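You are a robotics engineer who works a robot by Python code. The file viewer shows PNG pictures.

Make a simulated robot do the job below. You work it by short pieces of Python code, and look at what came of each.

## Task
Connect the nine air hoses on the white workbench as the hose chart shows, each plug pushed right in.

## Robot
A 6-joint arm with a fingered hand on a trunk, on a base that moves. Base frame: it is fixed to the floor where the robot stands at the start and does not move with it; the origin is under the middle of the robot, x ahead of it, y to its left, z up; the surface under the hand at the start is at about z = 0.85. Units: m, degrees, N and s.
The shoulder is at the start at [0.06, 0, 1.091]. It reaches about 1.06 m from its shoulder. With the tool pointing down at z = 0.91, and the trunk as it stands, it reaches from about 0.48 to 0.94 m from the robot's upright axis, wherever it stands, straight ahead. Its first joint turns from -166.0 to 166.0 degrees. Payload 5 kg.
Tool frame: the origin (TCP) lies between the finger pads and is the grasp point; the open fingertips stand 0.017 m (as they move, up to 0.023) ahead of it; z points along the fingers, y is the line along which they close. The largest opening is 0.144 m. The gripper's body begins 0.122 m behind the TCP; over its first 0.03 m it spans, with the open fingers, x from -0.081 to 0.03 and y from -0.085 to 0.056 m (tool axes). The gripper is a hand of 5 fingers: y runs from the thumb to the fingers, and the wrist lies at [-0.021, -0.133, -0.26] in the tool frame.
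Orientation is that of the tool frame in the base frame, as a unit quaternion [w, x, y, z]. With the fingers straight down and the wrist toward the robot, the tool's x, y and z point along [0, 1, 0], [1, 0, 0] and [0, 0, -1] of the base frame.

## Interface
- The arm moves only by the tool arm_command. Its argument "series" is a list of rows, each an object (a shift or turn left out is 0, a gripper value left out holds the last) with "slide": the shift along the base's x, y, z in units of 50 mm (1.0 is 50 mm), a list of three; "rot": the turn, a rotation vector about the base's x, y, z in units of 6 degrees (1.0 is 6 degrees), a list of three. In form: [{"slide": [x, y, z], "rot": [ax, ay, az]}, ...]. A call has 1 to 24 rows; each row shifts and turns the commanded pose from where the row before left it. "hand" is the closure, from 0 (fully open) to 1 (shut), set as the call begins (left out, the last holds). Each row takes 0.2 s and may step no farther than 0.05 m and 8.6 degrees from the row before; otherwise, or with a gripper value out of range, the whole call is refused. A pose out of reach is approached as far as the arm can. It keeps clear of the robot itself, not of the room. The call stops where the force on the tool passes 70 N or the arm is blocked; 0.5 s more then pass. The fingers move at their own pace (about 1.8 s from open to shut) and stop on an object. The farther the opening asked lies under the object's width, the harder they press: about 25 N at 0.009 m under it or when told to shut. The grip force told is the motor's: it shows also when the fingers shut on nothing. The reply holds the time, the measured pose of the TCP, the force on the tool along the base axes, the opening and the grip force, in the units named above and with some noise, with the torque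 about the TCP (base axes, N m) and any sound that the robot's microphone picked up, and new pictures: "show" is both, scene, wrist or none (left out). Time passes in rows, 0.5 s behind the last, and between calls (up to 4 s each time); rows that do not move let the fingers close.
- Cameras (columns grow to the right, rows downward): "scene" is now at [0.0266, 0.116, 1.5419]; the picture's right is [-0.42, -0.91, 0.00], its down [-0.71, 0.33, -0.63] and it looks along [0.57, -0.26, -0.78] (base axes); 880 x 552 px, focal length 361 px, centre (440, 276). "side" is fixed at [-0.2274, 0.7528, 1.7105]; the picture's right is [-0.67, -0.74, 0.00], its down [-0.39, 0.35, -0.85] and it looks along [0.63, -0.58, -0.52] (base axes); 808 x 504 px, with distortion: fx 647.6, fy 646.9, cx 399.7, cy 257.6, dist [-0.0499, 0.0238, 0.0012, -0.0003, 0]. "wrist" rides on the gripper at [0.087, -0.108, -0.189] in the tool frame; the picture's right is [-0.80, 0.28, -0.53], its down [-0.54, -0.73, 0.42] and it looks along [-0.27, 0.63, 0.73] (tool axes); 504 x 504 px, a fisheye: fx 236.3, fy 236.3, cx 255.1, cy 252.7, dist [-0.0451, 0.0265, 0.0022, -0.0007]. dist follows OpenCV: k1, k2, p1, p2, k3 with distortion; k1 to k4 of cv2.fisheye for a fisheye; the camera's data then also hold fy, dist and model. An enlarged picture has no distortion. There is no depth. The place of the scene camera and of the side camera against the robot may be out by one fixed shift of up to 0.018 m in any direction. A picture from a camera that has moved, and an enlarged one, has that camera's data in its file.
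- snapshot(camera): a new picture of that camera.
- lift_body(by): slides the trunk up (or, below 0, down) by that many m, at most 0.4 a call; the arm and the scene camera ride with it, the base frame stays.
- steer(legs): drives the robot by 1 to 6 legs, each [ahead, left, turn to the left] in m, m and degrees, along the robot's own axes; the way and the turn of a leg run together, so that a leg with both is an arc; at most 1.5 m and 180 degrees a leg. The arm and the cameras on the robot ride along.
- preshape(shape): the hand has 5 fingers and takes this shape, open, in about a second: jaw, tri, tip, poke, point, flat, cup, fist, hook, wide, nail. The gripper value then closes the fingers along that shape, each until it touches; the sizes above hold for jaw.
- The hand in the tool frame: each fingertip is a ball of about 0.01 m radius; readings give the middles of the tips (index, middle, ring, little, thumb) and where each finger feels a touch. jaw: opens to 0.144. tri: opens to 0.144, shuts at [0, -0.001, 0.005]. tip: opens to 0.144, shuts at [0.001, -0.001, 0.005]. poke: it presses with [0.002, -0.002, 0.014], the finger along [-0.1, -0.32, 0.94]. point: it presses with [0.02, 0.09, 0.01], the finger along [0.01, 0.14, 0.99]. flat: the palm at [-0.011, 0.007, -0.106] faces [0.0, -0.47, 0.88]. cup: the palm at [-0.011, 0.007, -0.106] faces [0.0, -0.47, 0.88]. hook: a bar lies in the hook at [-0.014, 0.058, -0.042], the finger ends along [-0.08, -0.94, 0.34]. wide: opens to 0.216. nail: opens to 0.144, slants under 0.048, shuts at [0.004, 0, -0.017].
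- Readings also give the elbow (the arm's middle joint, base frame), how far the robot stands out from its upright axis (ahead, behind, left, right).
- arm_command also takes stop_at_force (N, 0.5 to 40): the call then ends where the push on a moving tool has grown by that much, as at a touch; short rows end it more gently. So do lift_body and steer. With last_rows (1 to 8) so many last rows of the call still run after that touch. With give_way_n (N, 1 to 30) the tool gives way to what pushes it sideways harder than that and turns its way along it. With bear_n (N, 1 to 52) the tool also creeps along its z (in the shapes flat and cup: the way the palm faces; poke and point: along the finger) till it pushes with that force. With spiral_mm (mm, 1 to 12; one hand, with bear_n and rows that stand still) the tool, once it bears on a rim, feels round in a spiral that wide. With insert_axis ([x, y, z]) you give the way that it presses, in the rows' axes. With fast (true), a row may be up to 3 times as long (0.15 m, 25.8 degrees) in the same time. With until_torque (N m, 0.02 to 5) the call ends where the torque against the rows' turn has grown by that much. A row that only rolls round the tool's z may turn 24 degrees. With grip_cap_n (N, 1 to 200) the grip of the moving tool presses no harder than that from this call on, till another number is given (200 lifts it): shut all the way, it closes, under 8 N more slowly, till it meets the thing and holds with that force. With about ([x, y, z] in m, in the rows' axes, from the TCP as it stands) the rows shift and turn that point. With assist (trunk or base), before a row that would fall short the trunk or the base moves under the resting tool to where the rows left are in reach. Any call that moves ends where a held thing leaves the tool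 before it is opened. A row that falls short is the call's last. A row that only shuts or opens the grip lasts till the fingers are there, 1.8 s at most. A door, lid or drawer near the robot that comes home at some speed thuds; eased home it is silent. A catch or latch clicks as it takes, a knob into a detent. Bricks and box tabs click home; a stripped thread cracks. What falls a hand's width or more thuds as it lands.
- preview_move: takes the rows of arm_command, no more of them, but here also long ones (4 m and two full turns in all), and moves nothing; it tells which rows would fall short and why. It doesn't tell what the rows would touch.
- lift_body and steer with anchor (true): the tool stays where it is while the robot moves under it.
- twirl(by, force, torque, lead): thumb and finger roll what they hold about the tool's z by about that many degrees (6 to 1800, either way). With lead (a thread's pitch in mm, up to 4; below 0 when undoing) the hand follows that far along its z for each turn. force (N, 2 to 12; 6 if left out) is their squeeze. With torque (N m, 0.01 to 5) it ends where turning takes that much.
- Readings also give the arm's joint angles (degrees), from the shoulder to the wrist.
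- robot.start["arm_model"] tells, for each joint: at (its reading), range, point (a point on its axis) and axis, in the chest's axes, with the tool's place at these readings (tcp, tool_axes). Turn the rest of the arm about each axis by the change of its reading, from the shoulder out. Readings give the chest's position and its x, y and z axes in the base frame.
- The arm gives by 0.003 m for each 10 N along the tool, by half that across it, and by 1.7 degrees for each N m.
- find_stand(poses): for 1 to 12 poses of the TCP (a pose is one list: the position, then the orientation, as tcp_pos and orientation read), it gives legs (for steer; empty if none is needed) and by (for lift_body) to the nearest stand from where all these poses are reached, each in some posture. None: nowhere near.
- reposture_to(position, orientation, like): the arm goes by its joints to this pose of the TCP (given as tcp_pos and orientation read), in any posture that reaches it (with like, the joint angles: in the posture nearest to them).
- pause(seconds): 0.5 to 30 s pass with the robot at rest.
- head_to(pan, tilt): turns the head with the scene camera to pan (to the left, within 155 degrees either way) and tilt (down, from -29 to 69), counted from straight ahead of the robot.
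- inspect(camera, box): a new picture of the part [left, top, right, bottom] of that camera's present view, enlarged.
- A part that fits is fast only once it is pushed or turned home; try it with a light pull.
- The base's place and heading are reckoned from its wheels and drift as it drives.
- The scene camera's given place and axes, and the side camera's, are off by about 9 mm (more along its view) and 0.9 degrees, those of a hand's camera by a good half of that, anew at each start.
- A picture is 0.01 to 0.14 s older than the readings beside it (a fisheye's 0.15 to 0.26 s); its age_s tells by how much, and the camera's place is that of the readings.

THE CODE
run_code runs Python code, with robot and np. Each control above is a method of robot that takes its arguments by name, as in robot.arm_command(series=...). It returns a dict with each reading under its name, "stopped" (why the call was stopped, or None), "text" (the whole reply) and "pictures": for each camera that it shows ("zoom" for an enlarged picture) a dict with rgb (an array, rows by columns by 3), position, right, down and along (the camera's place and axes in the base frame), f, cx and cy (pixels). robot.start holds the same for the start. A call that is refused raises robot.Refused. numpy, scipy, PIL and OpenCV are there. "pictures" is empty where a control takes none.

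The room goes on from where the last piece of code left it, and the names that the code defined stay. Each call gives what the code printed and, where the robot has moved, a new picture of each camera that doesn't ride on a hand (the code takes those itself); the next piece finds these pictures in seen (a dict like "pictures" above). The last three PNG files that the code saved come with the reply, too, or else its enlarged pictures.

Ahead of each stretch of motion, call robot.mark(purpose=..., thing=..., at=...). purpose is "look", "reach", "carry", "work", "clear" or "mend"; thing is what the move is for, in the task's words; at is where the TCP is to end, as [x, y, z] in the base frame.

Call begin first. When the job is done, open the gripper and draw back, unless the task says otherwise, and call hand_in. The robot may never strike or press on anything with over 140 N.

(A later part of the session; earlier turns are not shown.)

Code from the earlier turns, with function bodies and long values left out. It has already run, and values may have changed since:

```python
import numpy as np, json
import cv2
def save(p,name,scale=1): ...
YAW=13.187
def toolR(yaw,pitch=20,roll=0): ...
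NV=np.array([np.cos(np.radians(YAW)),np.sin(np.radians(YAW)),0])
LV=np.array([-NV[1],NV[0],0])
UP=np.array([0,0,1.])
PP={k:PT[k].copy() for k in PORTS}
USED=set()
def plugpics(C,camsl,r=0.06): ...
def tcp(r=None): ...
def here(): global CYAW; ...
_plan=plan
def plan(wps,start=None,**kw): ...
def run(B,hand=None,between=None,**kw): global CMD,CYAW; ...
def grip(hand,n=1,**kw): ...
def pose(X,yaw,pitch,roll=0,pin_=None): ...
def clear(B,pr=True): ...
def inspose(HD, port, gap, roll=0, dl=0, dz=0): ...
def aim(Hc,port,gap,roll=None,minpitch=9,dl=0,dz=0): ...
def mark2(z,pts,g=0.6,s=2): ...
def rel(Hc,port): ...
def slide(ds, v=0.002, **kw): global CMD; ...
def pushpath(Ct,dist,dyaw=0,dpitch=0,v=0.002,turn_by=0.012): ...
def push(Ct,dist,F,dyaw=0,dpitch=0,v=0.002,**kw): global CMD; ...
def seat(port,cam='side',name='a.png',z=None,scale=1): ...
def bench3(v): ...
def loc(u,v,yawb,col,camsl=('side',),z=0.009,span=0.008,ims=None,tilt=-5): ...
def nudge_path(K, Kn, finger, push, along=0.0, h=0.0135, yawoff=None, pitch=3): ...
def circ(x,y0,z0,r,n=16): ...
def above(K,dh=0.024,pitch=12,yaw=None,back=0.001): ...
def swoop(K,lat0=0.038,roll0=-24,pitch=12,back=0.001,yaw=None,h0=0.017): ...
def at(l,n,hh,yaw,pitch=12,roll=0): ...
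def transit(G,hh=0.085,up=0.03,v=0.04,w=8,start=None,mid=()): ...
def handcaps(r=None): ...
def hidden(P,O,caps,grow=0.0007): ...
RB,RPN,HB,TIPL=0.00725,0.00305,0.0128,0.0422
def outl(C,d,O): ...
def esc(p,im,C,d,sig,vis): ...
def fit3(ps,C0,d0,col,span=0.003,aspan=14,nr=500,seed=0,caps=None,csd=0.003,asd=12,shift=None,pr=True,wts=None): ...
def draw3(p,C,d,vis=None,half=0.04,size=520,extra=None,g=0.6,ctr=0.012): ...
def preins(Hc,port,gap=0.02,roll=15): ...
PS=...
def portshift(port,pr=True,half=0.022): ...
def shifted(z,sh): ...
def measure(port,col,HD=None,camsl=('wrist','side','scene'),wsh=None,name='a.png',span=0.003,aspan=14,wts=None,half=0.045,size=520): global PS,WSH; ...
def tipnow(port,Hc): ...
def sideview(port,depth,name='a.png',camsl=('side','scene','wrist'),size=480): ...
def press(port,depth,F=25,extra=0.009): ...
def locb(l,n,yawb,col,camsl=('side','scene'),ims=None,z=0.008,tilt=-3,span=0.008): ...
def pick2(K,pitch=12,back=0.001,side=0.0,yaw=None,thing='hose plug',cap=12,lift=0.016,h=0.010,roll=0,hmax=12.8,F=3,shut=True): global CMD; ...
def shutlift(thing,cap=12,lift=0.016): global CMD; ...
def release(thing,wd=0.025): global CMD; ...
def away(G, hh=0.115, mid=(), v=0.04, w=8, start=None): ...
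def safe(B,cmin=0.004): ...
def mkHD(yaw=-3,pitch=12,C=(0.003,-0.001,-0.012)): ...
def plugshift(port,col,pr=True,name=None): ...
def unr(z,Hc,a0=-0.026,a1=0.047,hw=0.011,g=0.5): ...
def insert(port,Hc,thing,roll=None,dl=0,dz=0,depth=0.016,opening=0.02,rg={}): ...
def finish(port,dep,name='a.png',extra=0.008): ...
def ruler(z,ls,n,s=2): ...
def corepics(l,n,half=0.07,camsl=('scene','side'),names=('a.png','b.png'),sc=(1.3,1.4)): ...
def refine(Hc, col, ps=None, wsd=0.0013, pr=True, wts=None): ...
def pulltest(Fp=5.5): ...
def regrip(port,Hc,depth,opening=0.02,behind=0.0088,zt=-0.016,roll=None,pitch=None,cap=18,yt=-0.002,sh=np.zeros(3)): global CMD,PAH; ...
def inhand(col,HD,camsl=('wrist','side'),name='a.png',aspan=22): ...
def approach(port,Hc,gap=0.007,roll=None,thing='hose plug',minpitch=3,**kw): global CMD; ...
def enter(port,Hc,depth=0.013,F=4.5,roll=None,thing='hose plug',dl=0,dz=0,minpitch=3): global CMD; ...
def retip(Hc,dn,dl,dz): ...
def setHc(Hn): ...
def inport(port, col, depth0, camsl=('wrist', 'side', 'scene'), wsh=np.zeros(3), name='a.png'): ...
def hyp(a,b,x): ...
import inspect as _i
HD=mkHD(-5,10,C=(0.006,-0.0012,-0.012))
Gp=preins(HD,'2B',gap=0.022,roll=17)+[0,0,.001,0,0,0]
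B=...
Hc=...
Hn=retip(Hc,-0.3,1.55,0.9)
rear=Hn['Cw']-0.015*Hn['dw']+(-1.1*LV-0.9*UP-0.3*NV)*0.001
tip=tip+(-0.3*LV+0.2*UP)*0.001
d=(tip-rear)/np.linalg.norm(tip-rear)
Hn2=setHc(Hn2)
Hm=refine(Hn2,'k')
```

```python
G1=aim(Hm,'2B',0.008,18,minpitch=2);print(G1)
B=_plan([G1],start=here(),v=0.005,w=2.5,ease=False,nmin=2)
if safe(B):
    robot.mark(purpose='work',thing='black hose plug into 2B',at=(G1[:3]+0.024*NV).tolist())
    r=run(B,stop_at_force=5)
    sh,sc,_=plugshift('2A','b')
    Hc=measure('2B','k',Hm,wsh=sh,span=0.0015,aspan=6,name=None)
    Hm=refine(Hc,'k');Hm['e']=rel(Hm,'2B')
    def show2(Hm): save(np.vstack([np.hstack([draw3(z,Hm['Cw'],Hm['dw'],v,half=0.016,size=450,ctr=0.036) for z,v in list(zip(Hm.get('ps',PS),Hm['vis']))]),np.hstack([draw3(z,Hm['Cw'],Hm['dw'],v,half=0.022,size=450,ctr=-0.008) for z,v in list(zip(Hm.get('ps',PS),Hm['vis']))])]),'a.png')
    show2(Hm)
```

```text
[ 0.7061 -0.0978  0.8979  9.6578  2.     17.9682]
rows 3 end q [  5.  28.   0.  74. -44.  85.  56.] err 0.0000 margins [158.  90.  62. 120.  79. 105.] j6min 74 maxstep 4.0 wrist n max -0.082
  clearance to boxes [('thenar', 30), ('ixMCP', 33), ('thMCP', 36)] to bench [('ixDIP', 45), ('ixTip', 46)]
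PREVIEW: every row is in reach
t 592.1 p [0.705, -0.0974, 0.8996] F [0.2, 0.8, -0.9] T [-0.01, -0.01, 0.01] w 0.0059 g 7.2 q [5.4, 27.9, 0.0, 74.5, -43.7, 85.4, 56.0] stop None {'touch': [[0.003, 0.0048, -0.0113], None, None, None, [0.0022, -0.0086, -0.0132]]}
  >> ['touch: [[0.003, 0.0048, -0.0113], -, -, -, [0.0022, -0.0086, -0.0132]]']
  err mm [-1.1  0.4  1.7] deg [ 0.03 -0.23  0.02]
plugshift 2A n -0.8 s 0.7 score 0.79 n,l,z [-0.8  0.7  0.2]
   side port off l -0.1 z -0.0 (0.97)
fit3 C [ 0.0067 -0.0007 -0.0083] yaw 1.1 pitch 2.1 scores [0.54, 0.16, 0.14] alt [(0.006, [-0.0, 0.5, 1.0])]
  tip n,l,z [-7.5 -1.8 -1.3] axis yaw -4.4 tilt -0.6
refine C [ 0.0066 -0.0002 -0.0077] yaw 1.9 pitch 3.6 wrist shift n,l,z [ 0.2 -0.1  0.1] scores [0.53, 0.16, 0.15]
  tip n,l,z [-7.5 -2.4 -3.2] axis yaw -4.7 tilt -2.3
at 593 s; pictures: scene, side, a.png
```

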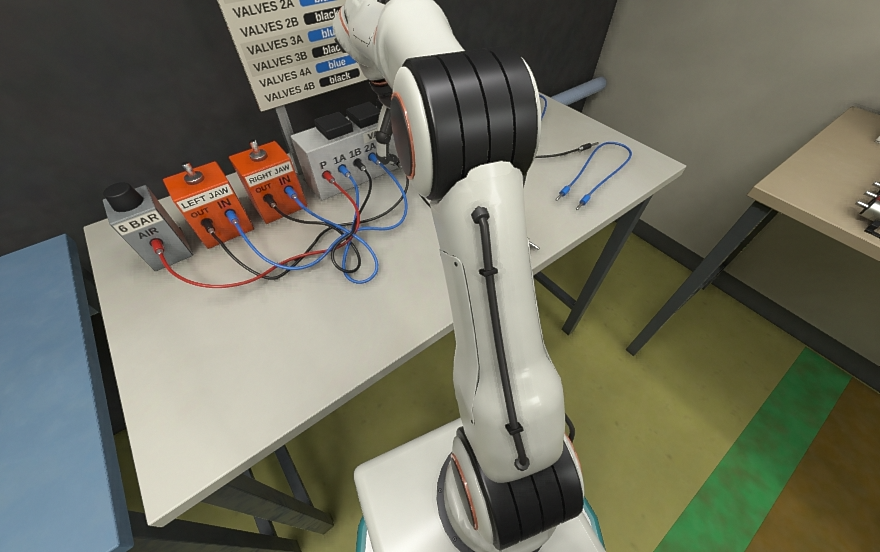

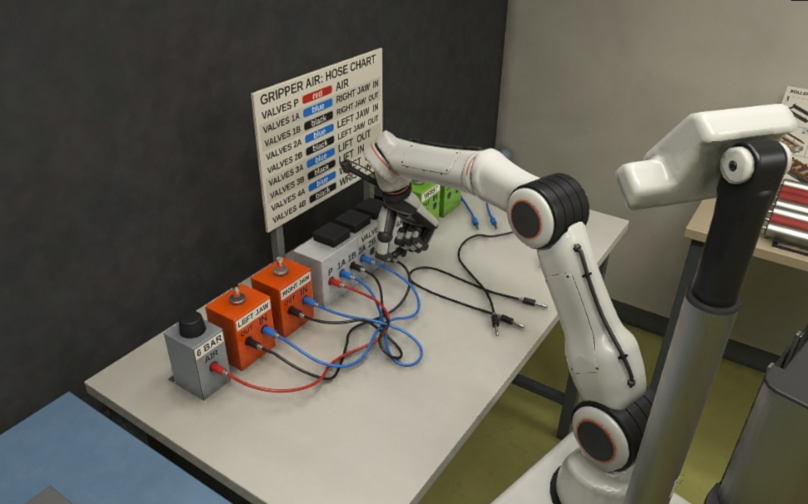

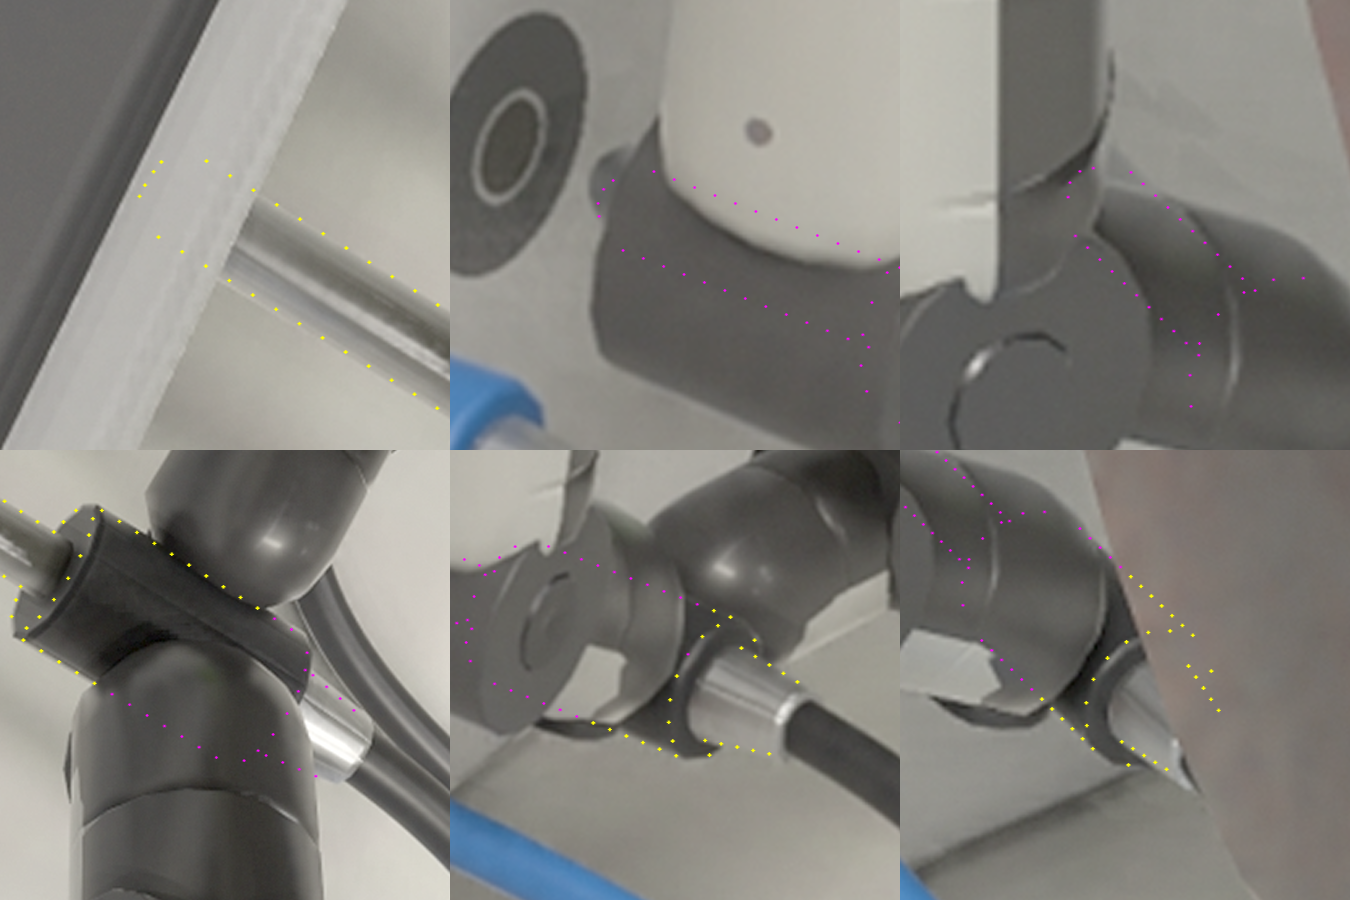

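```python
Hn=setHc(retip(Hc,0,-0.2,0.4));Hn['e']=rel(Hn,'2B')
m=here();p,R=tcp();tipT=Hn['tip']
def goal(gap,dyaw,dz=0.0003):
    G=m.copy();G[3]+=dyaw;G[:3]=PP['2B']-gap*NV+dz*UP-toolR(*G[3:])@tipT;return G
G1=goal(0.003,1.0);G2=goal(-0.016,3.0)
B=np.vstack([_plan([G1],start=m,v=0.003,w=2.5,ease=False,nmin=2),_plan([G2],start=G1,v=0.003,ease=False)[1:]])
print(clear(B))
r=run(B,stop_at_force=6);CMD=None;e=tipnow('2B',Hn)
sideview('2B',e[0]/1000,name='a.png')
```

```text
tip n,l,z [-7.6 -2.  -0.9] axis yaw -4.6 tilt -0.2
  clearance to boxes [('ixMCP', 9), ('thenar', 13), ('thMCP', 15)] to bench [('ixDIP', 48), ('ixTip', 49)]
0.009340943402414401
t 595.2 p [0.7282, -0.0943, 0.9003] F [-4.0, -0.5, -0.6] T [-0.02, -0.05, -0.01] w 0.0056 g 17.4 q [4.9, 31.7, 0.0, 68.5, -44.1, 87.2, 52.4] stop None {'touch': [[0.0008, 0.0056, -0.0104], None, None, None, [-0.0002, -0.009, -0.0101]]}
  >> ['touch: [[0.0008, 0.0056, -0.0104], -, -, -, [-0.0002, -0.009, -0.0101]]']
  err mm [ 0.4 -1.7 -0.5] deg [-0.23 -0.15 -0.1 ]
  tip n,l,z [16.  -1.9 -0.3] F n,l,z [-4.   0.4 -0.6]
at 595 s; pictures: scene, side, a.png
```

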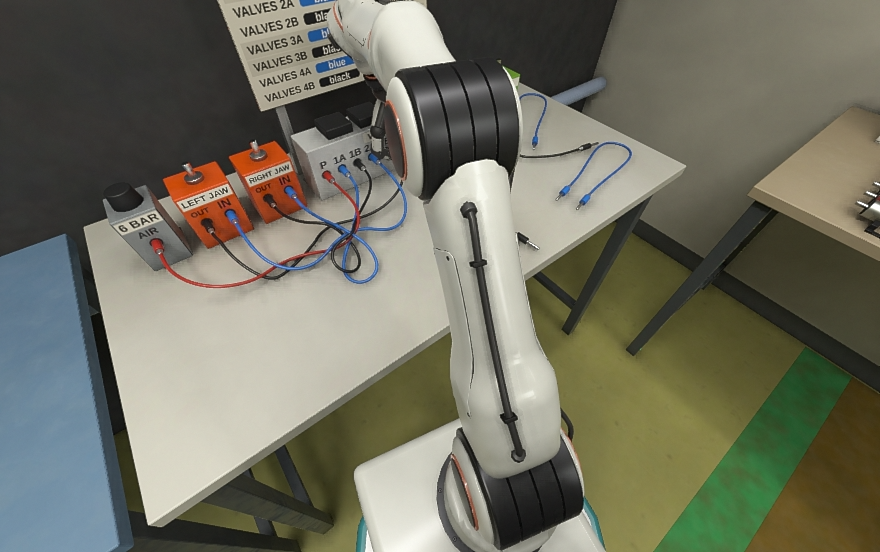

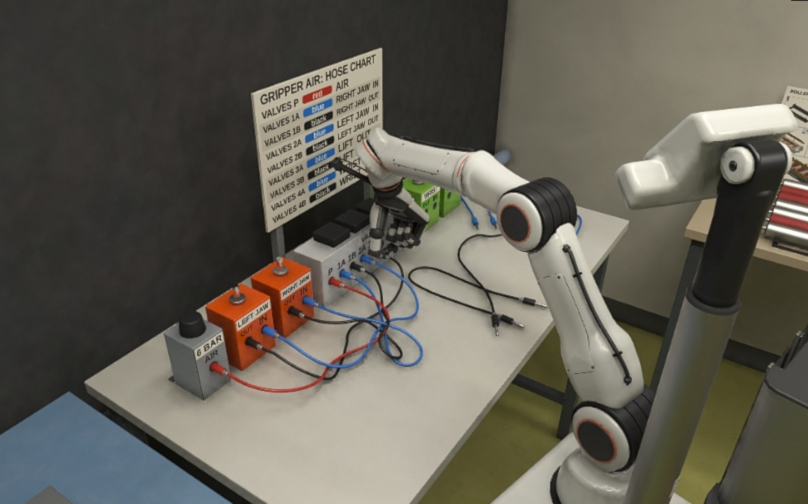

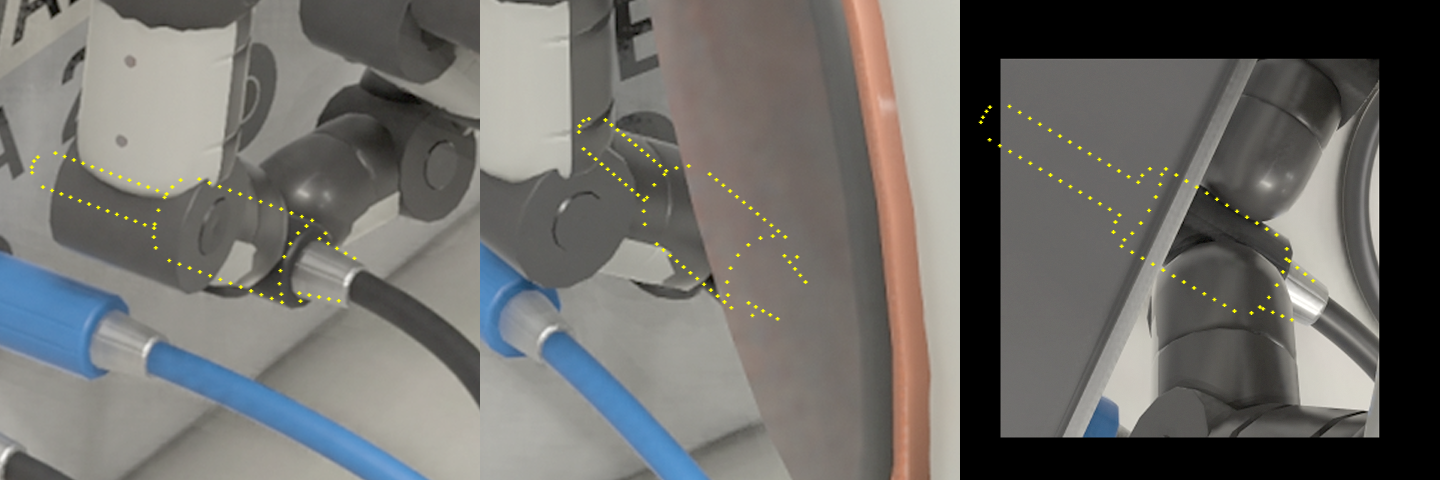

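```python
dep=0.0148
r=regrip('2B',Hn,dep,behind=0.0096,zt=-0.0162,cap=15,pitch=11)
sh2,sc,_=plugshift('2A','b')
d2,Cp,dp=inport('2B','k',dep,wsh=sh2)
```

```text
t 597.5 p [0.7094, -0.0955, 0.8919] F [0.5, -0.5, 0.3] T [0.02, 0.02, -0.01] w 0.0195 g 0.0 q [6.2, 21.8, 0.0, 85.5, -36.9, 68.7, 65.3] stop None {}
  err mm [-0.9  1.3 -0.4] deg [0.12 0.3  0.09]
t 599.0 p [0.7089, -0.0958, 0.8918] F [-0.8, -0.5, -0.8] T [0.01, -0.01, -0.03] w 0.0028 g 12.6 q [6.2, 21.8, 0.0, 85.5, -37.0, 68.9, 65.3] stop None {'touch': [[0.0059, 0.0017, -0.0167], None, None, None, [0.0029, -0.0067, -0.0178]]}
  tips [0.0059, 0.0091, -0.0163] [0.0029, -0.0147, -0.0183] ['touch: [[0.0059, 0.0017, -0.0167], -, -, -, [0.0029, -0.0067, -0.0178]]']
  port axis in tool [ 0.0054 -0.001  -0.0168]
plugshift 2A n -1.5 s -0.3 score 0.74 n,l,z [-1.5 -0.3  0.1]
inport depth 14.9 yaw -1.0 tilt 1.4 centre off l,z [ 0.5 -0.7] [np.float64(0.78), np.float64(0.78), np.float64(0.78), np.float64(0.78)]
at 599 s; pictures: scene, side, a.png
```

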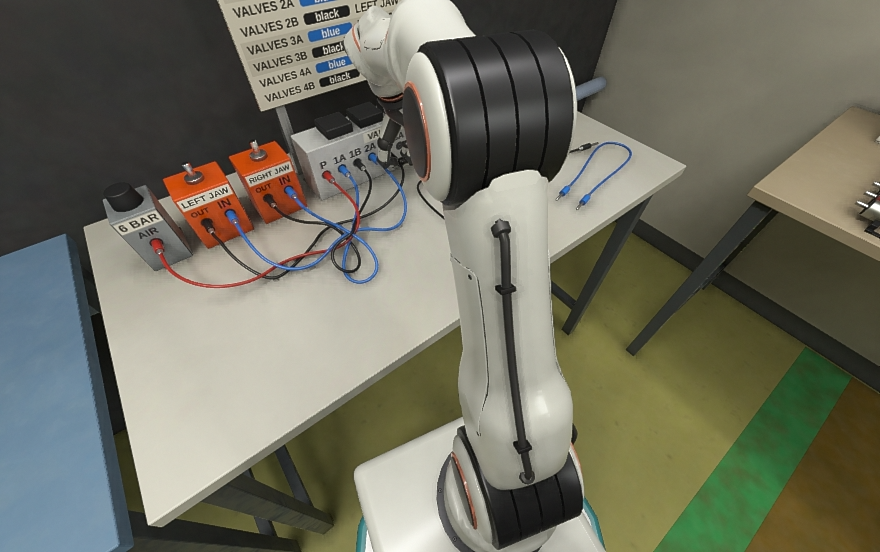

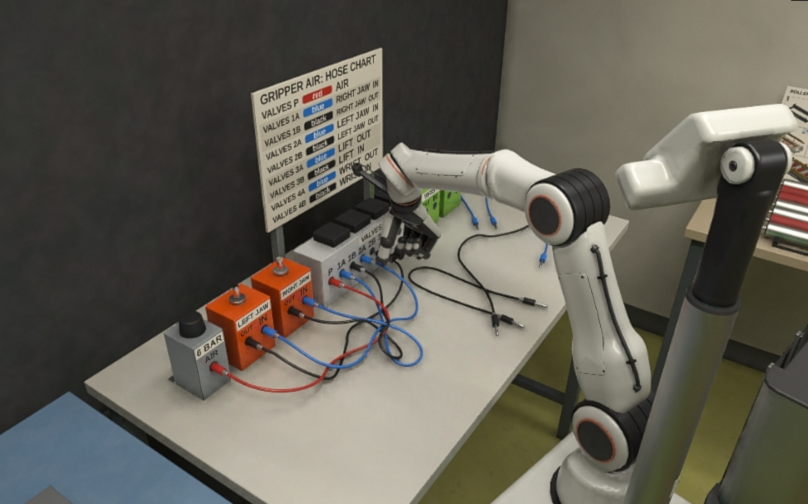

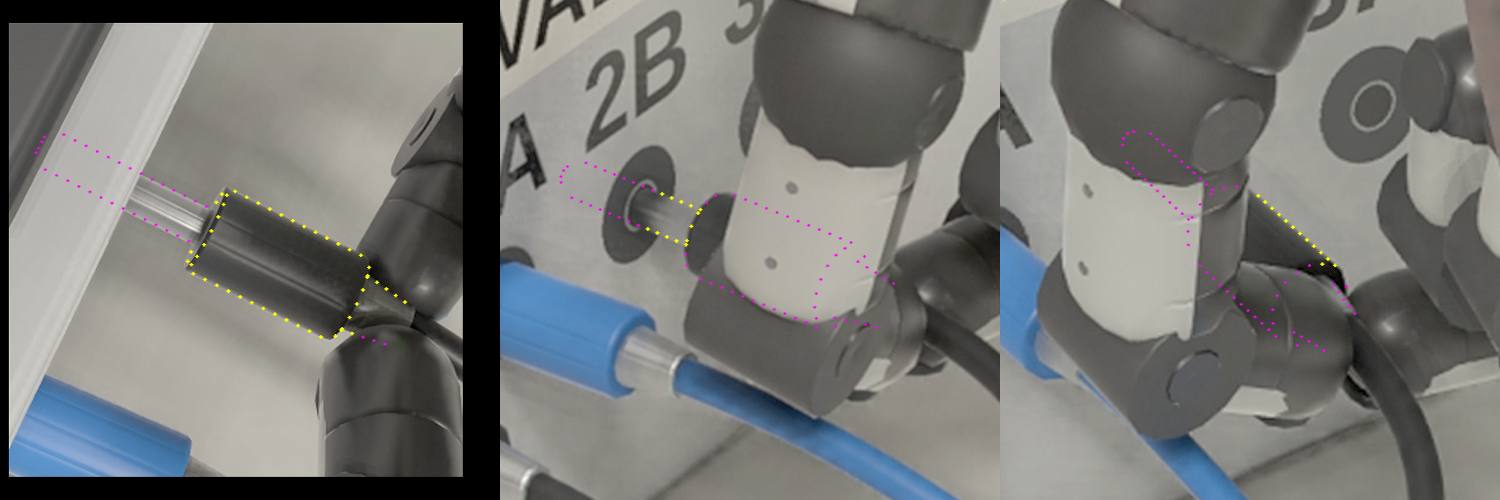

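```python
def press2(port,depth,F=25,extra=0.008,dz=0,dl=0,droll=0,v=0.003):
    global CMD
    m=here();p,R=tcp();X0=p+R@PAH;dist=0.0294-depth+extra;n=int(np.ceil(dist/v));B=[m]
    for i in range(1,n+1):
        f=min(1,i/2);B.append(pose(X0+NV*dist*i/n+f*(dz*UP+dl*LV),m[3],m[4],m[5]+f*droll,pin_=PAH));B[-1][3]=m[3]
    r=run(np.array(B),stop_at_force=F);CMD=None;p,R=tcp()
    print('  moved n,l,z',(np.array([NV,LV,UP])@(p+R@PAH-X0)*1000).round(1),'F n,l,z',(np.array([NV,LV,UP])@r['wrist_force']).round(1))
    return 'snap' in r['text'] or 'click' in r['text']
def finish2(port,dep,thing,**kw):
    robot.mark(purpose='work',thing=thing+' into '+port,at=(here()[:3]+(0.0294-dep)*NV).tolist())
    sn=press2(port,dep,**kw);print('snap',sn)
    if sn: print('pull %.1f'%pulltest());USED.add(port)
    sideview(port,0.0294,camsl=('side','wrist'));return sn
sn=finish2('2B',0.0142,'black hose plug',dz=0.0006,droll=2)
sh2,sc,_=plugshift('2A','b'); sh3,sc,_=plugshift('2B','k')
```

```text
t 601.0 p [0.7268, -0.0911, 0.8924] F [-19.5, -3.3, -0.4] T [0.02, -0.28, -0.2] w 0.0016 g 15.1 q [6.5, 25.2, 0.0, 80.5, -35.3, 71.4, 63.2] stop None {'touch': [[0.0082, 0.0038, -0.0158], None, None, None, [0.0044, -0.0047, -0.019]], 'heard': 'snap'}
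  >> ['touch: [[0.0082, 0.0038, -0.0158], -, -, -, [0.0044, -0.0047, -0.019]]', 'heard: snap']
  err mm [-4.6 -1.1 -0.1] deg [-0.31  0.3  -0.11]
  moved n,l,z [18.4 -0.1  0.5] F n,l,z [-19.7   1.2  -0.4]
snap True
t 602.0 p [0.7232, -0.0913, 0.8931] F [5.1, 0.2, -0.1] T [-0.02, 0.09, -0.02] w 0.0012 g 15.2 q [6.6, 24.2, 0.0, 81.7, -35.1, 70.8, 63.0] stop None {'touch': [[0.0074, 0.0029, -0.0178], None, None, None, [0.0038, -0.0054, -0.018]]}
  >> ['touch: [[0.0074, 0.0029, -0.0178], -, -, -, [0.0038, -0.0054, -0.018]]']
  err mm [7.5 2.4 0.7] deg [ 0.23 -0.06  0.1 ]
  moved n,l,z [-3.6  0.6  0.7] F n,l,z [ 5.  -1.  -0.1]
pull 5.0
plugshift 2A n -1.9 s 0.5 score 0.78 n,l,z [-1.9  0.5  0.3]
plugshift 2B n -1.8 s 0.6 score 0.62 n,l,z [-1.8  0.7  0.1]
at 602 s; pictures: scene, side, a.png
```

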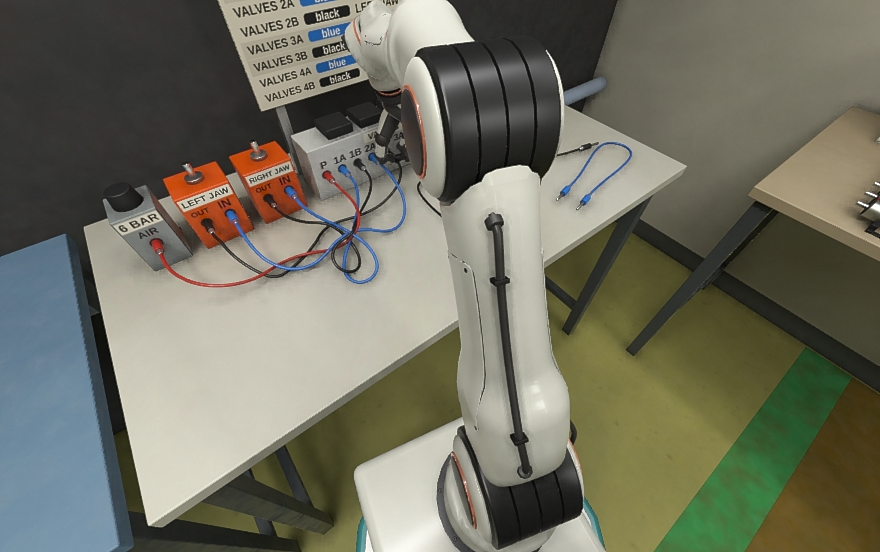

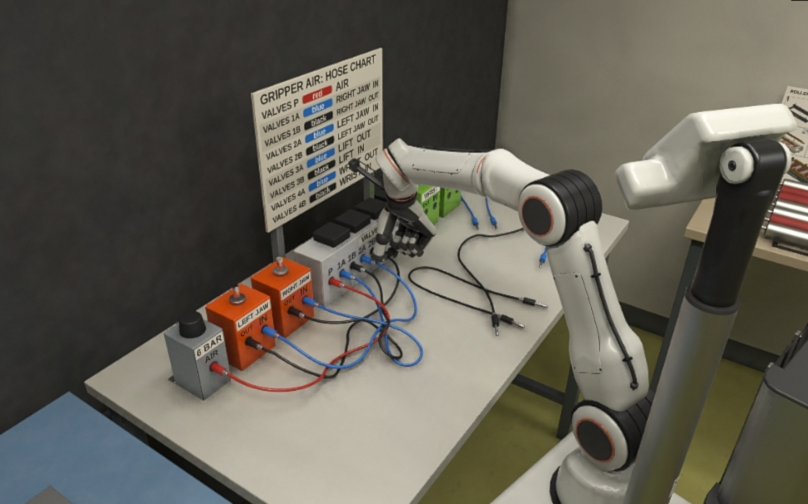

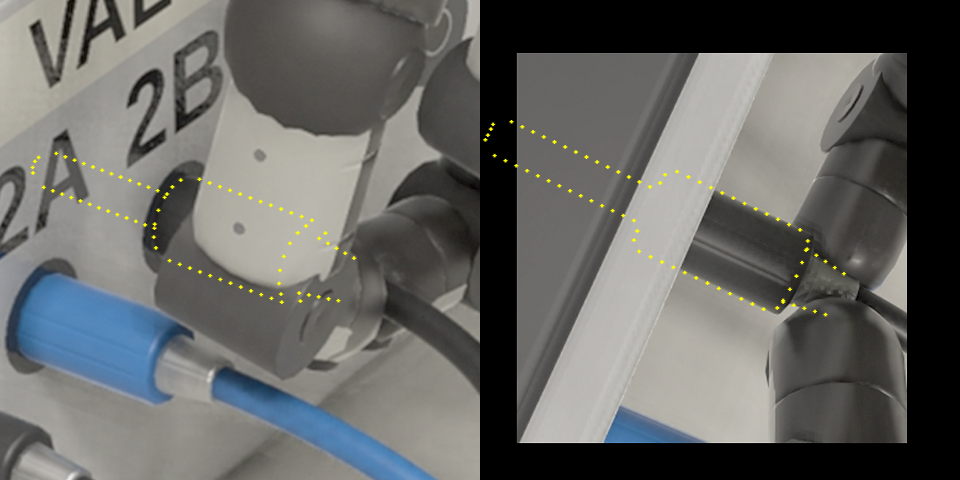

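```python
PAH=np.array([0.004,-0.002,-0.0162])
X=PP['LJI']+(0.0274-TIPL-HB-0.0100)*NV;G=pose(X,YAW-1,11,19,pin_=PAH)
def mkB():
    m=here()
    return plan([m+np.r_[-0.005*NV+0.016*UP,0,0,0],m+np.r_[-0.022*NV+0.045*UP+0.012*LV,0,0,0],G+np.r_[-0.022*NV+0.05*UP-0.04*LV,0,0,0],G+np.r_[-0.007*NV+0.022*UP,0,0,0],G+np.r_[-0.001*NV+0.005*UP,0,0,0],G],v=0.04,w=8,start=m)
B=mkB()
if safe(B):
    release('black hose plug in 2B',0.024)
    B=mkB();robot.mark(purpose='mend',thing='blue hose plug in LEFT JAW IN',at=G[:3].tolist())
    r=run(B[:-1]);
    p,R=tcp();print('axis in tool',R.T@(X-p))
    sideview('LJI',0.0274,name='a.png');seat('2B',name='b.png',scale=0.6)
```

```text
rows 12 end q [-29.  22.   0.  85. -46.  85.  95.] err 0.0000 margins [134.  94.  54. 117.  75.  77.] j6min 71 maxstep 5.0 wrist n max -0.108
  clearance to boxes [('thenar', 25), ('thTip', 26), ('thIP', 26)] to bench [('ixDIP', 39), ('ixTip', 42)]
PREVIEW: every row is in reach
t 603.5 p [0.7231, -0.0908, 0.8938] F [-0.4, 0.3, 0.0] T [-0.01, 0.01, -0.02] w 0.025 g 0.0 q [6.7, 24.3, 0.0, 81.6, -35.1, 70.9, 62.9] stop None {}
  tips [0.0038, 0.0229, -0.0157] [0.0027, -0.0235, -0.0177] []
t 606.7 p [0.6348, 0.2515, 0.9096] F [-0.1, -0.2, -0.8] T [-0.01, -0.01, 0.0] w 0.025 g 0.2 q [-29.3, 20.6, 0.0, 84.3, -46.5, 86.5, 93.0] stop None {}
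  err mm [ 0.1 -1.8 -1.6] deg [0.32 0.11 0.03]
axis in tool [0.007  0.002  0.0016]
at 607 s; pictures: scene, side, a.png, b.png
```

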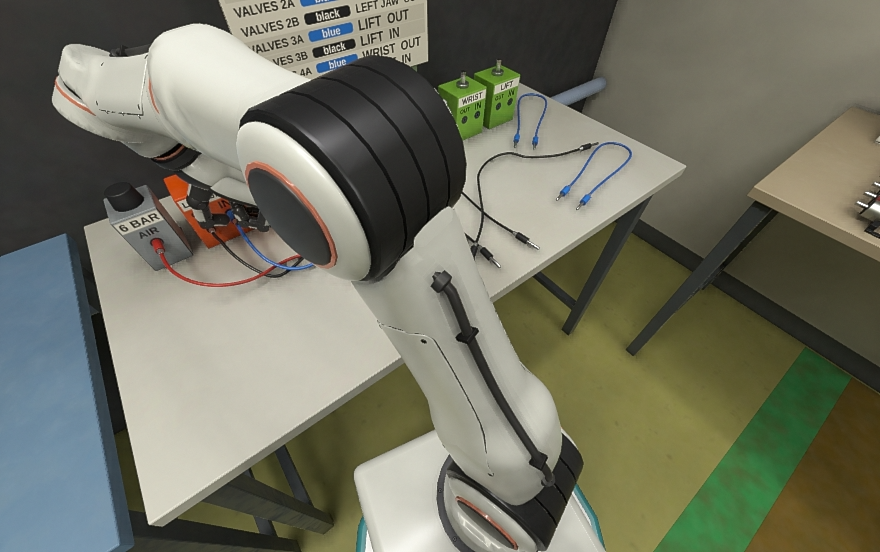

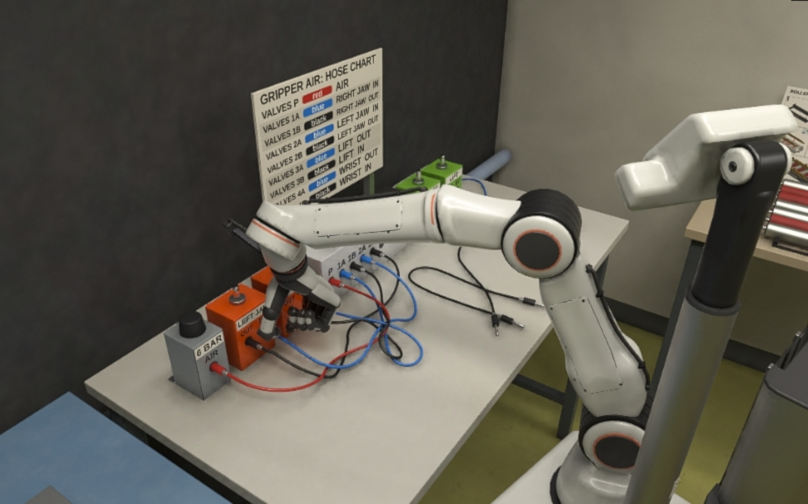

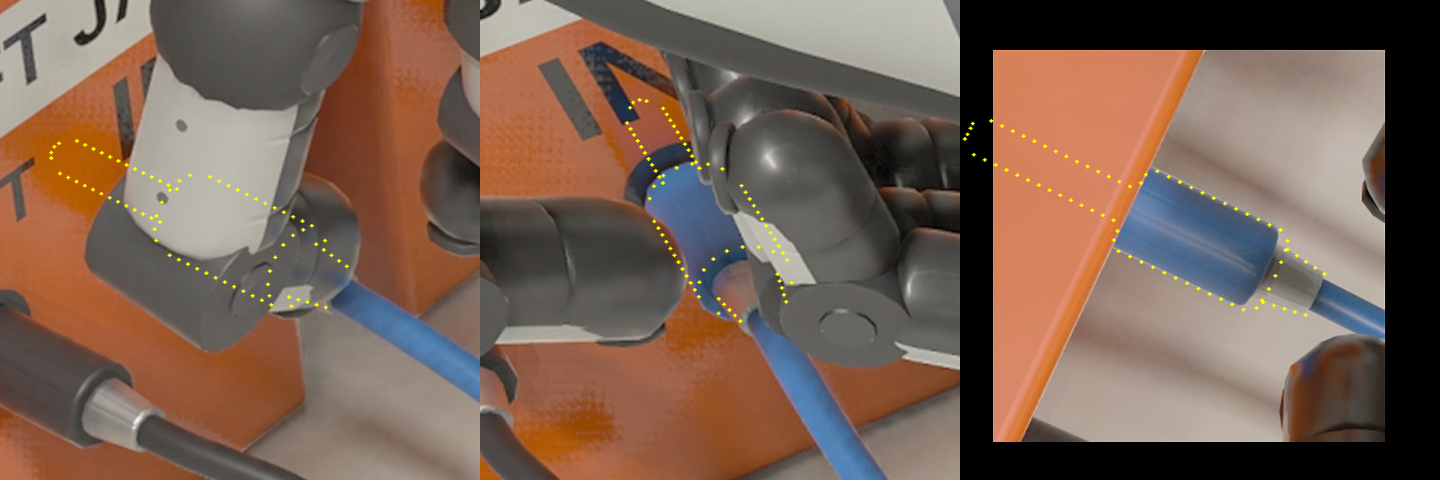

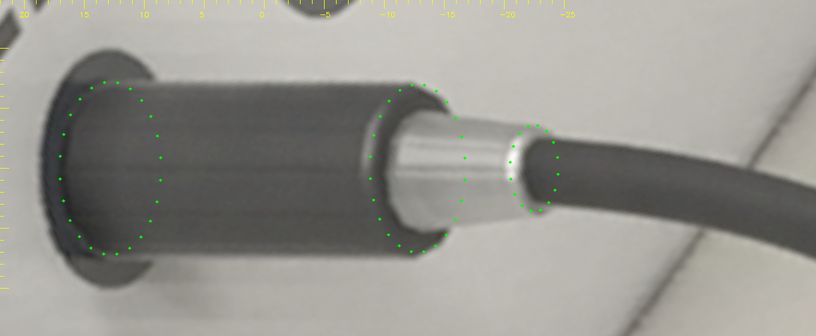

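```python
CMD=None
r=run(plan([G+[0,0,0.008,0,0,0],G],v=0.007,ease=False),stop_at_force=5);CMD=None
r=grip(1.0,grip_cap_n=14);p,R=tcp();print('axis in tool',R.T@(X-p))
sideview('LJI',0.0274,name='a.png')
```

```text
t 607.8 p [0.6397, 0.2553, 0.8932] F [0.3, 0.1, 2.2] T [-0.21, -0.02, -0.05] w 0.0249 g 0.1 q [-29.6, 22.4, 0.0, 84.2, -46.2, 84.9, 94.9] stop None {}
  err mm [-0.9  0.8  0.9] deg [-0.31 -0.03 -0.24]
t 610.0 p [0.6403, 0.2561, 0.891] F [-1.1, -0.1, 0.5] T [0.02, -0.03, -0.03] w 0.0016 g 14.0 q [-29.6, 22.4, 0.0, 84.4, -46.1, 84.7, 95.1] stop None {'touch': [[0.0055, 0.0022, -0.0171], None, None, None, [0.005, -0.0057, -0.0181]]}
  tips [0.0057, 0.009, -0.0161] [0.0034, -0.0146, -0.0175] ['touch: [[0.0055, 0.0022, -0.0171], -, -, -, [0.005, -0.0057, -0.0181]]']
axis in tool [ 0.0043 -0.0009 -0.0179]
at 610 s; pictures: scene, side, a.png
```

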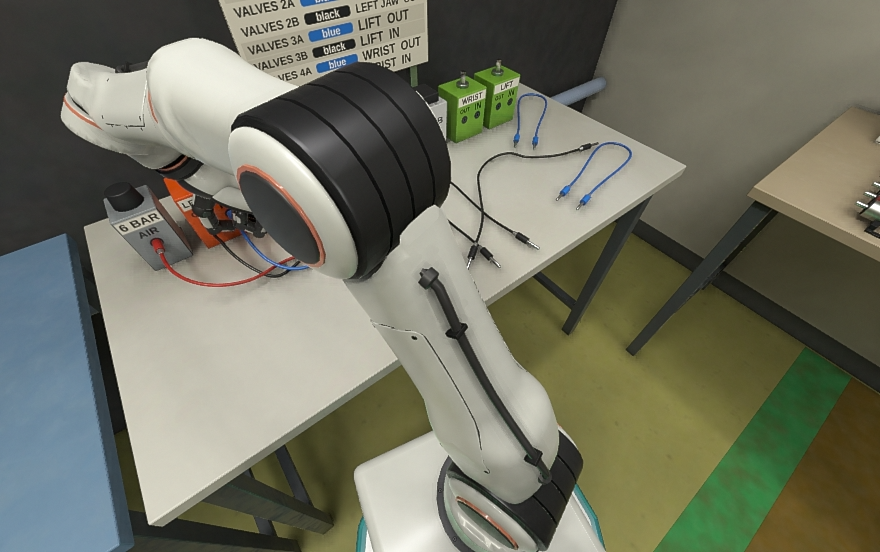

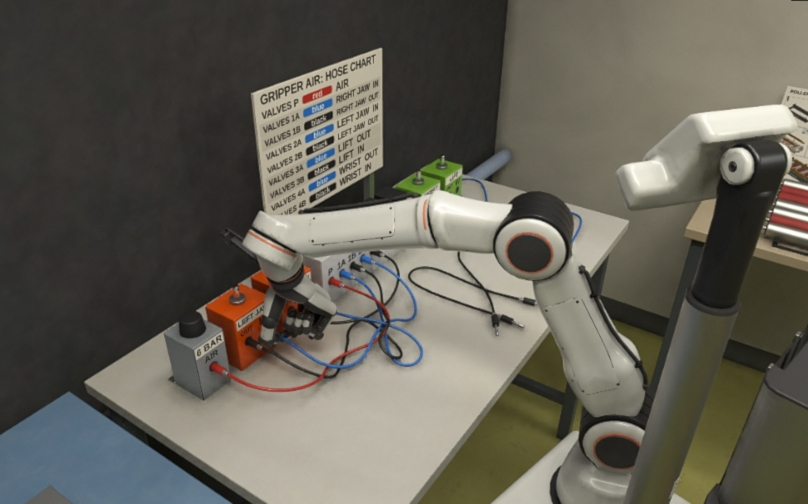

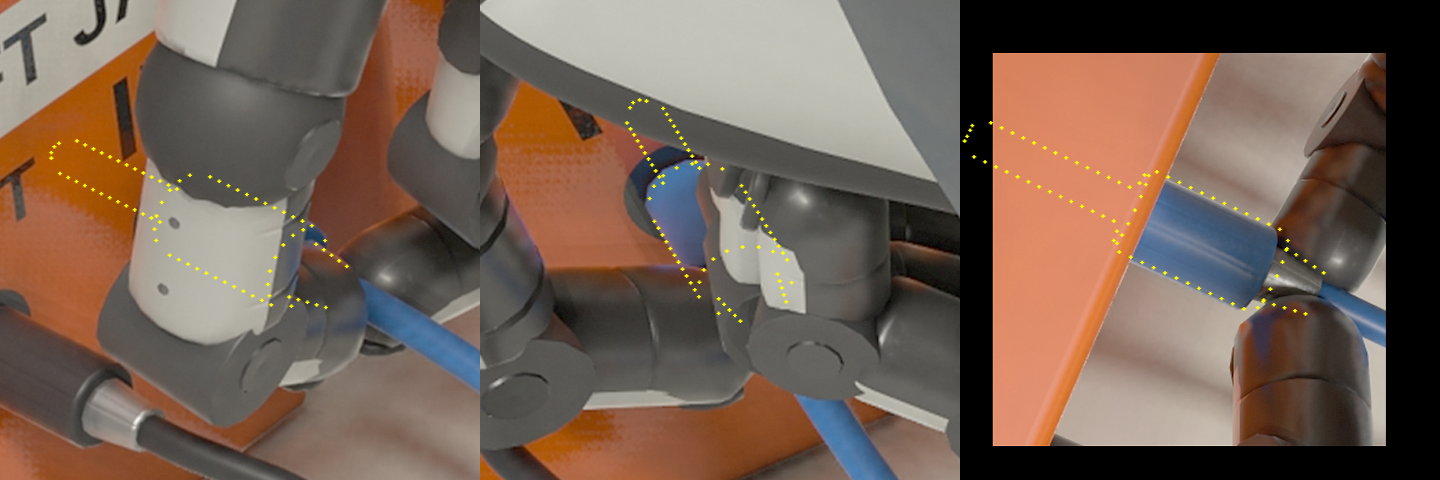

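```python
robot.mark(purpose='mend',thing='blue hose plug in LEFT JAW IN',at=(here()[:3]+0.003*NV).tolist())
sn=press2('LJI',0.0274,dz=0.001,extra=0.009);print(sn)
sh2,sc,_=plugshift('LJO','k'); sh3,sc,_=plugshift('LJI','b',name='b.png')
sideview('LJI',0.0294,name='a.png')
```

```text
t 611.2 p [0.6457, 0.2574, 0.8927] F [-15.6, -3.3, -0.3] T [0.04, -0.22, -0.16] w 0.0016 g 13.6 q [-29.4, 23.5, 0.0, 82.9, -46.1, 85.3, 94.7] stop None {'touch': [[0.0058, 0.0021, -0.0174], None, None, None, [0.0024, -0.0064, -0.019]]}
  >> ['touch: [[0.0058, 0.0021, -0.0174], -, -, -, [0.0024, -0.0064, -0.019]]']
  err mm [-5.3 -1.2  0.7] deg [-0.23  0.07 -0.01]
  moved n,l,z [5.5 0.  1.7] F n,l,z [-15.9   0.3  -0.3]
False
plugshift LJO n 8.2 s 1.3 score 0.86 n,l,z [ 8.1  1.3 -1.4]
plugshift LJI n 1.5 s 0.9 score 0.62 n,l,z [ 1.4  0.8 -0.4]
at 611 s; pictures: scene, side, b.png, a.png
```

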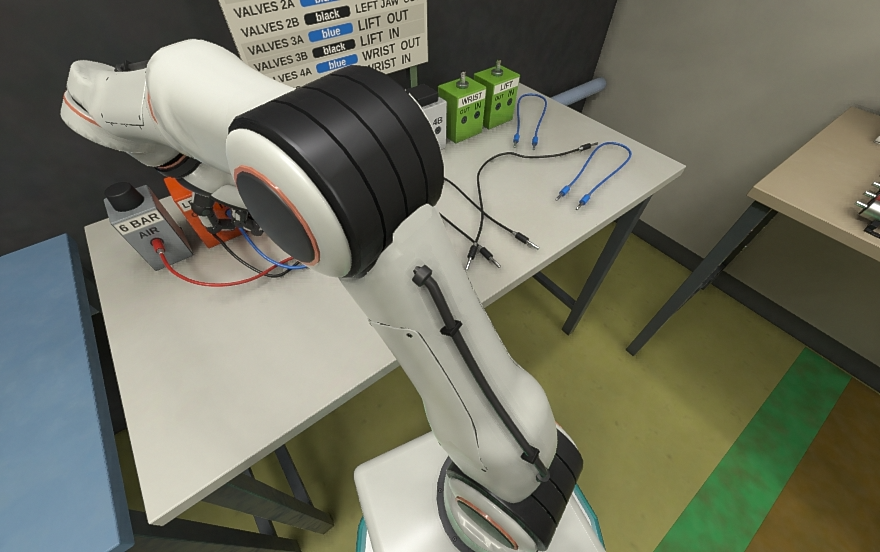

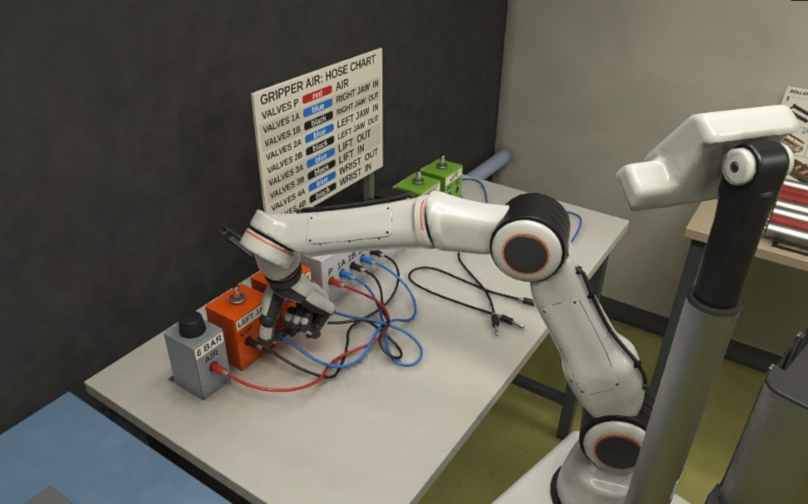

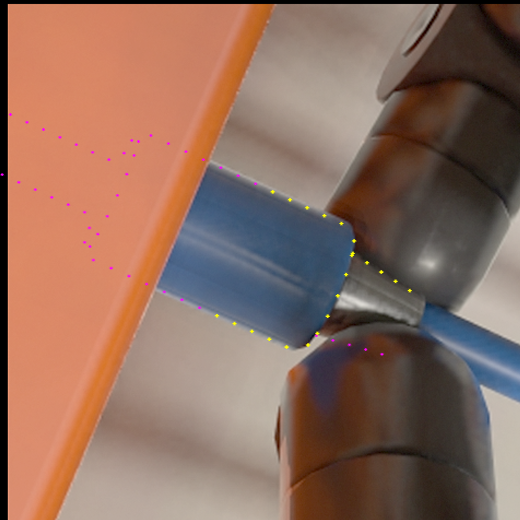

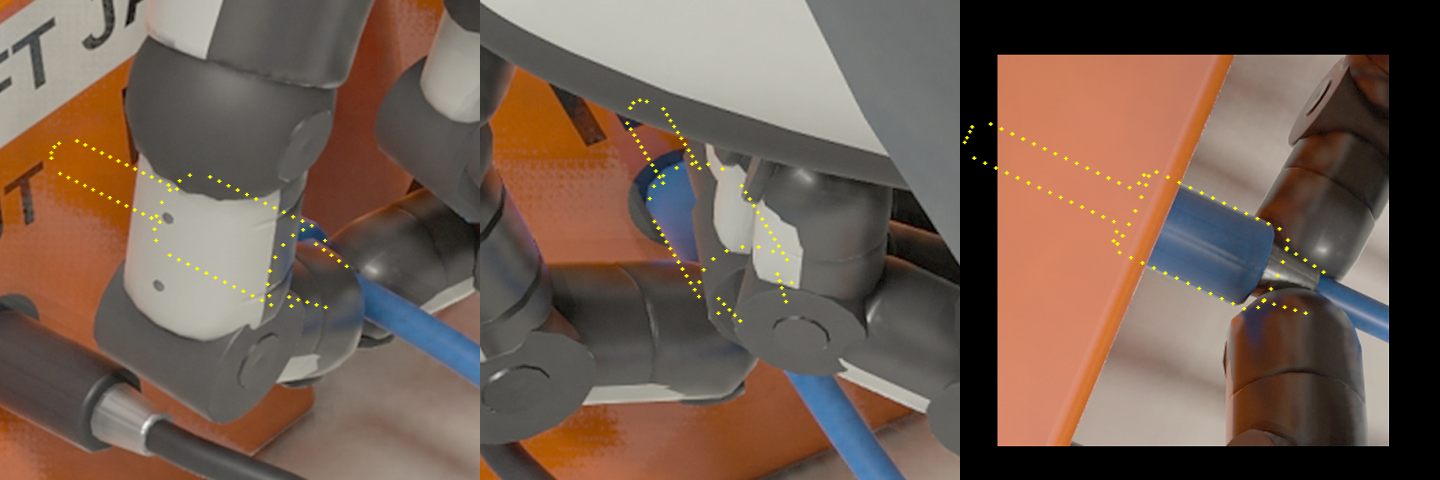

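```python
z0=plugpics(PP['LJI']-0.015*NV,['scene'],0.022)[0];w0=plugpics(PP['LJI']-0.015*NV,['wrist'],0.03)[0]
print('pull',pulltest(6.5))
z1=plugpics(PP['LJI']-0.015*NV,['scene'],0.022)[0];w1=plugpics(PP['LJI']-0.015*NV,['wrist'],0.03)[0]
save(np.vstack([cv2.resize(seat('LJI',z=z,name=None),None,fx=0.6,fy=0.6) for z in (z0,z1)]),'a.png')
sh3,sc,_=plugshift('LJI','b')
```

```text
t 612.2 p [0.6415, 0.2555, 0.8922] F [6.2, 4.8, -2.0] T [-0.05, 0.13, 0.01] w 0.0014 g 14.7 q [-29.4, 22.5, 0.0, 84.1, -46.1, 84.7, 94.9] stop None {'touch': [[0.0059, 0.0025, -0.017], None, None, None, [0.0045, -0.0071, -0.019]]}
  >> ['touch: [[0.0059, 0.0025, -0.017], -, -, -, [0.0045, -0.0071, -0.019]]']
  err mm [ 5.6  0.4 -0.5] deg [ 0.57 -0.03 -0.14]
  moved n,l,z [-4.5 -0.9 -0.5] F n,l,z [ 7.1  3.3 -2. ]
pull 7.131132163101491
plugshift LJI n -1.8 s 0.6 score 0.62 n,l,z [-1.8  0.6  0.1]
at 612 s; pictures: scene, side, a.png
```

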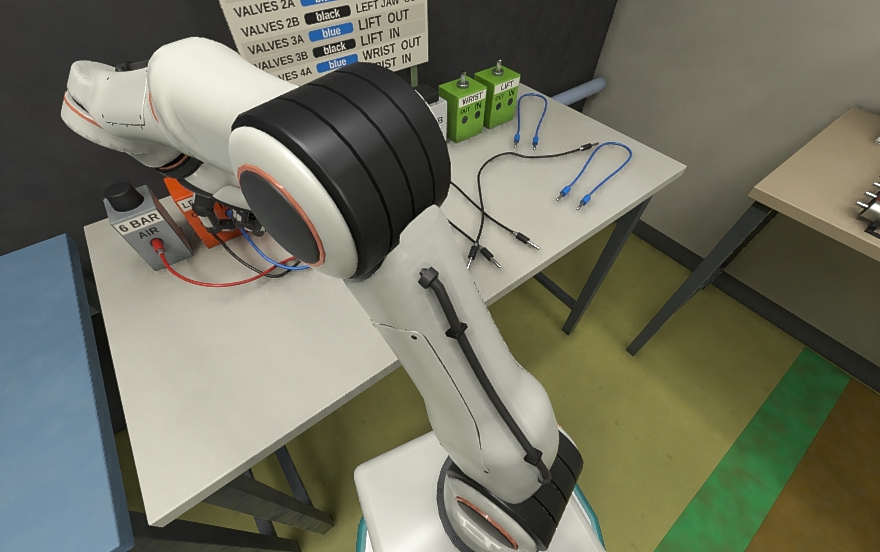

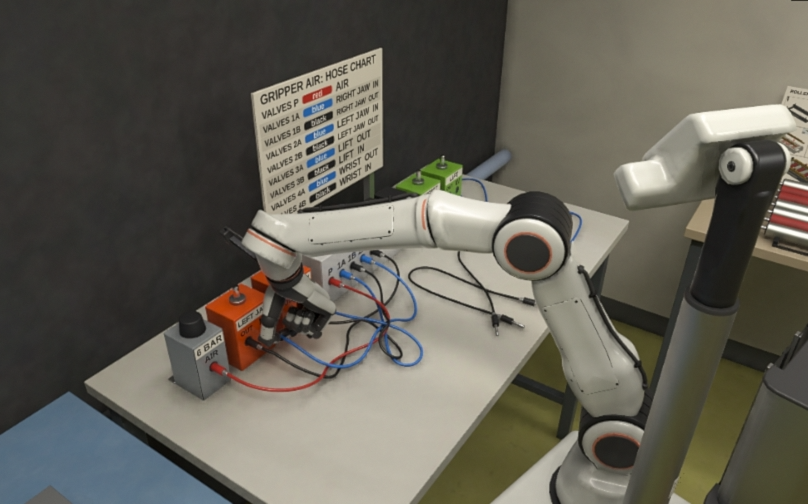

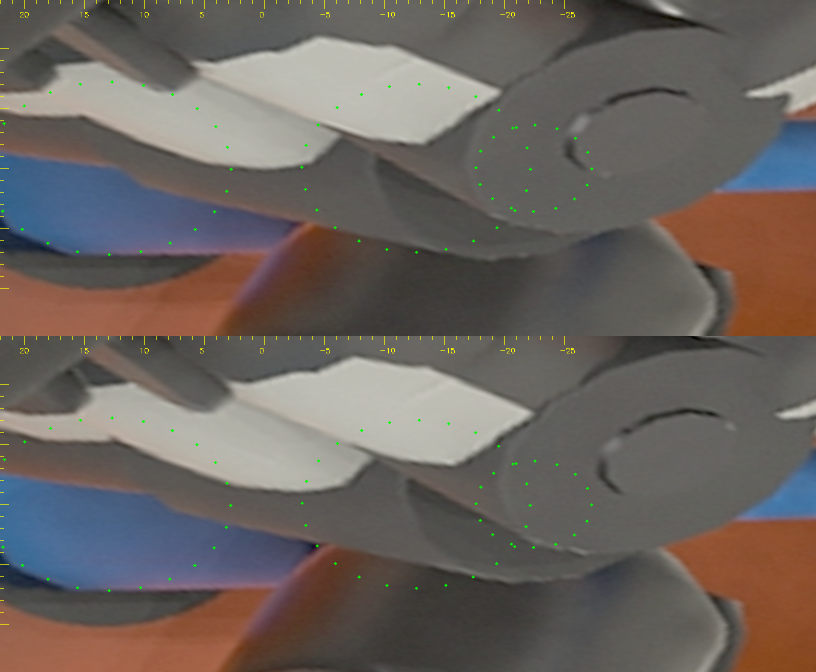

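```python
Cw=PP['LJI']-HB*NV
save(np.hstack([draw3(z,Cw,NV,half=0.016,size=600,ctr=0.011) for z in (z0,z1)]),'a.png')
save(np.hstack([draw3(z,Cw,NV,half=0.045,size=700,ctr=-0.005) for z in (w0,w1)]),'b.png')
```

```text
at 612 s; pictures: a.png, b.png
```

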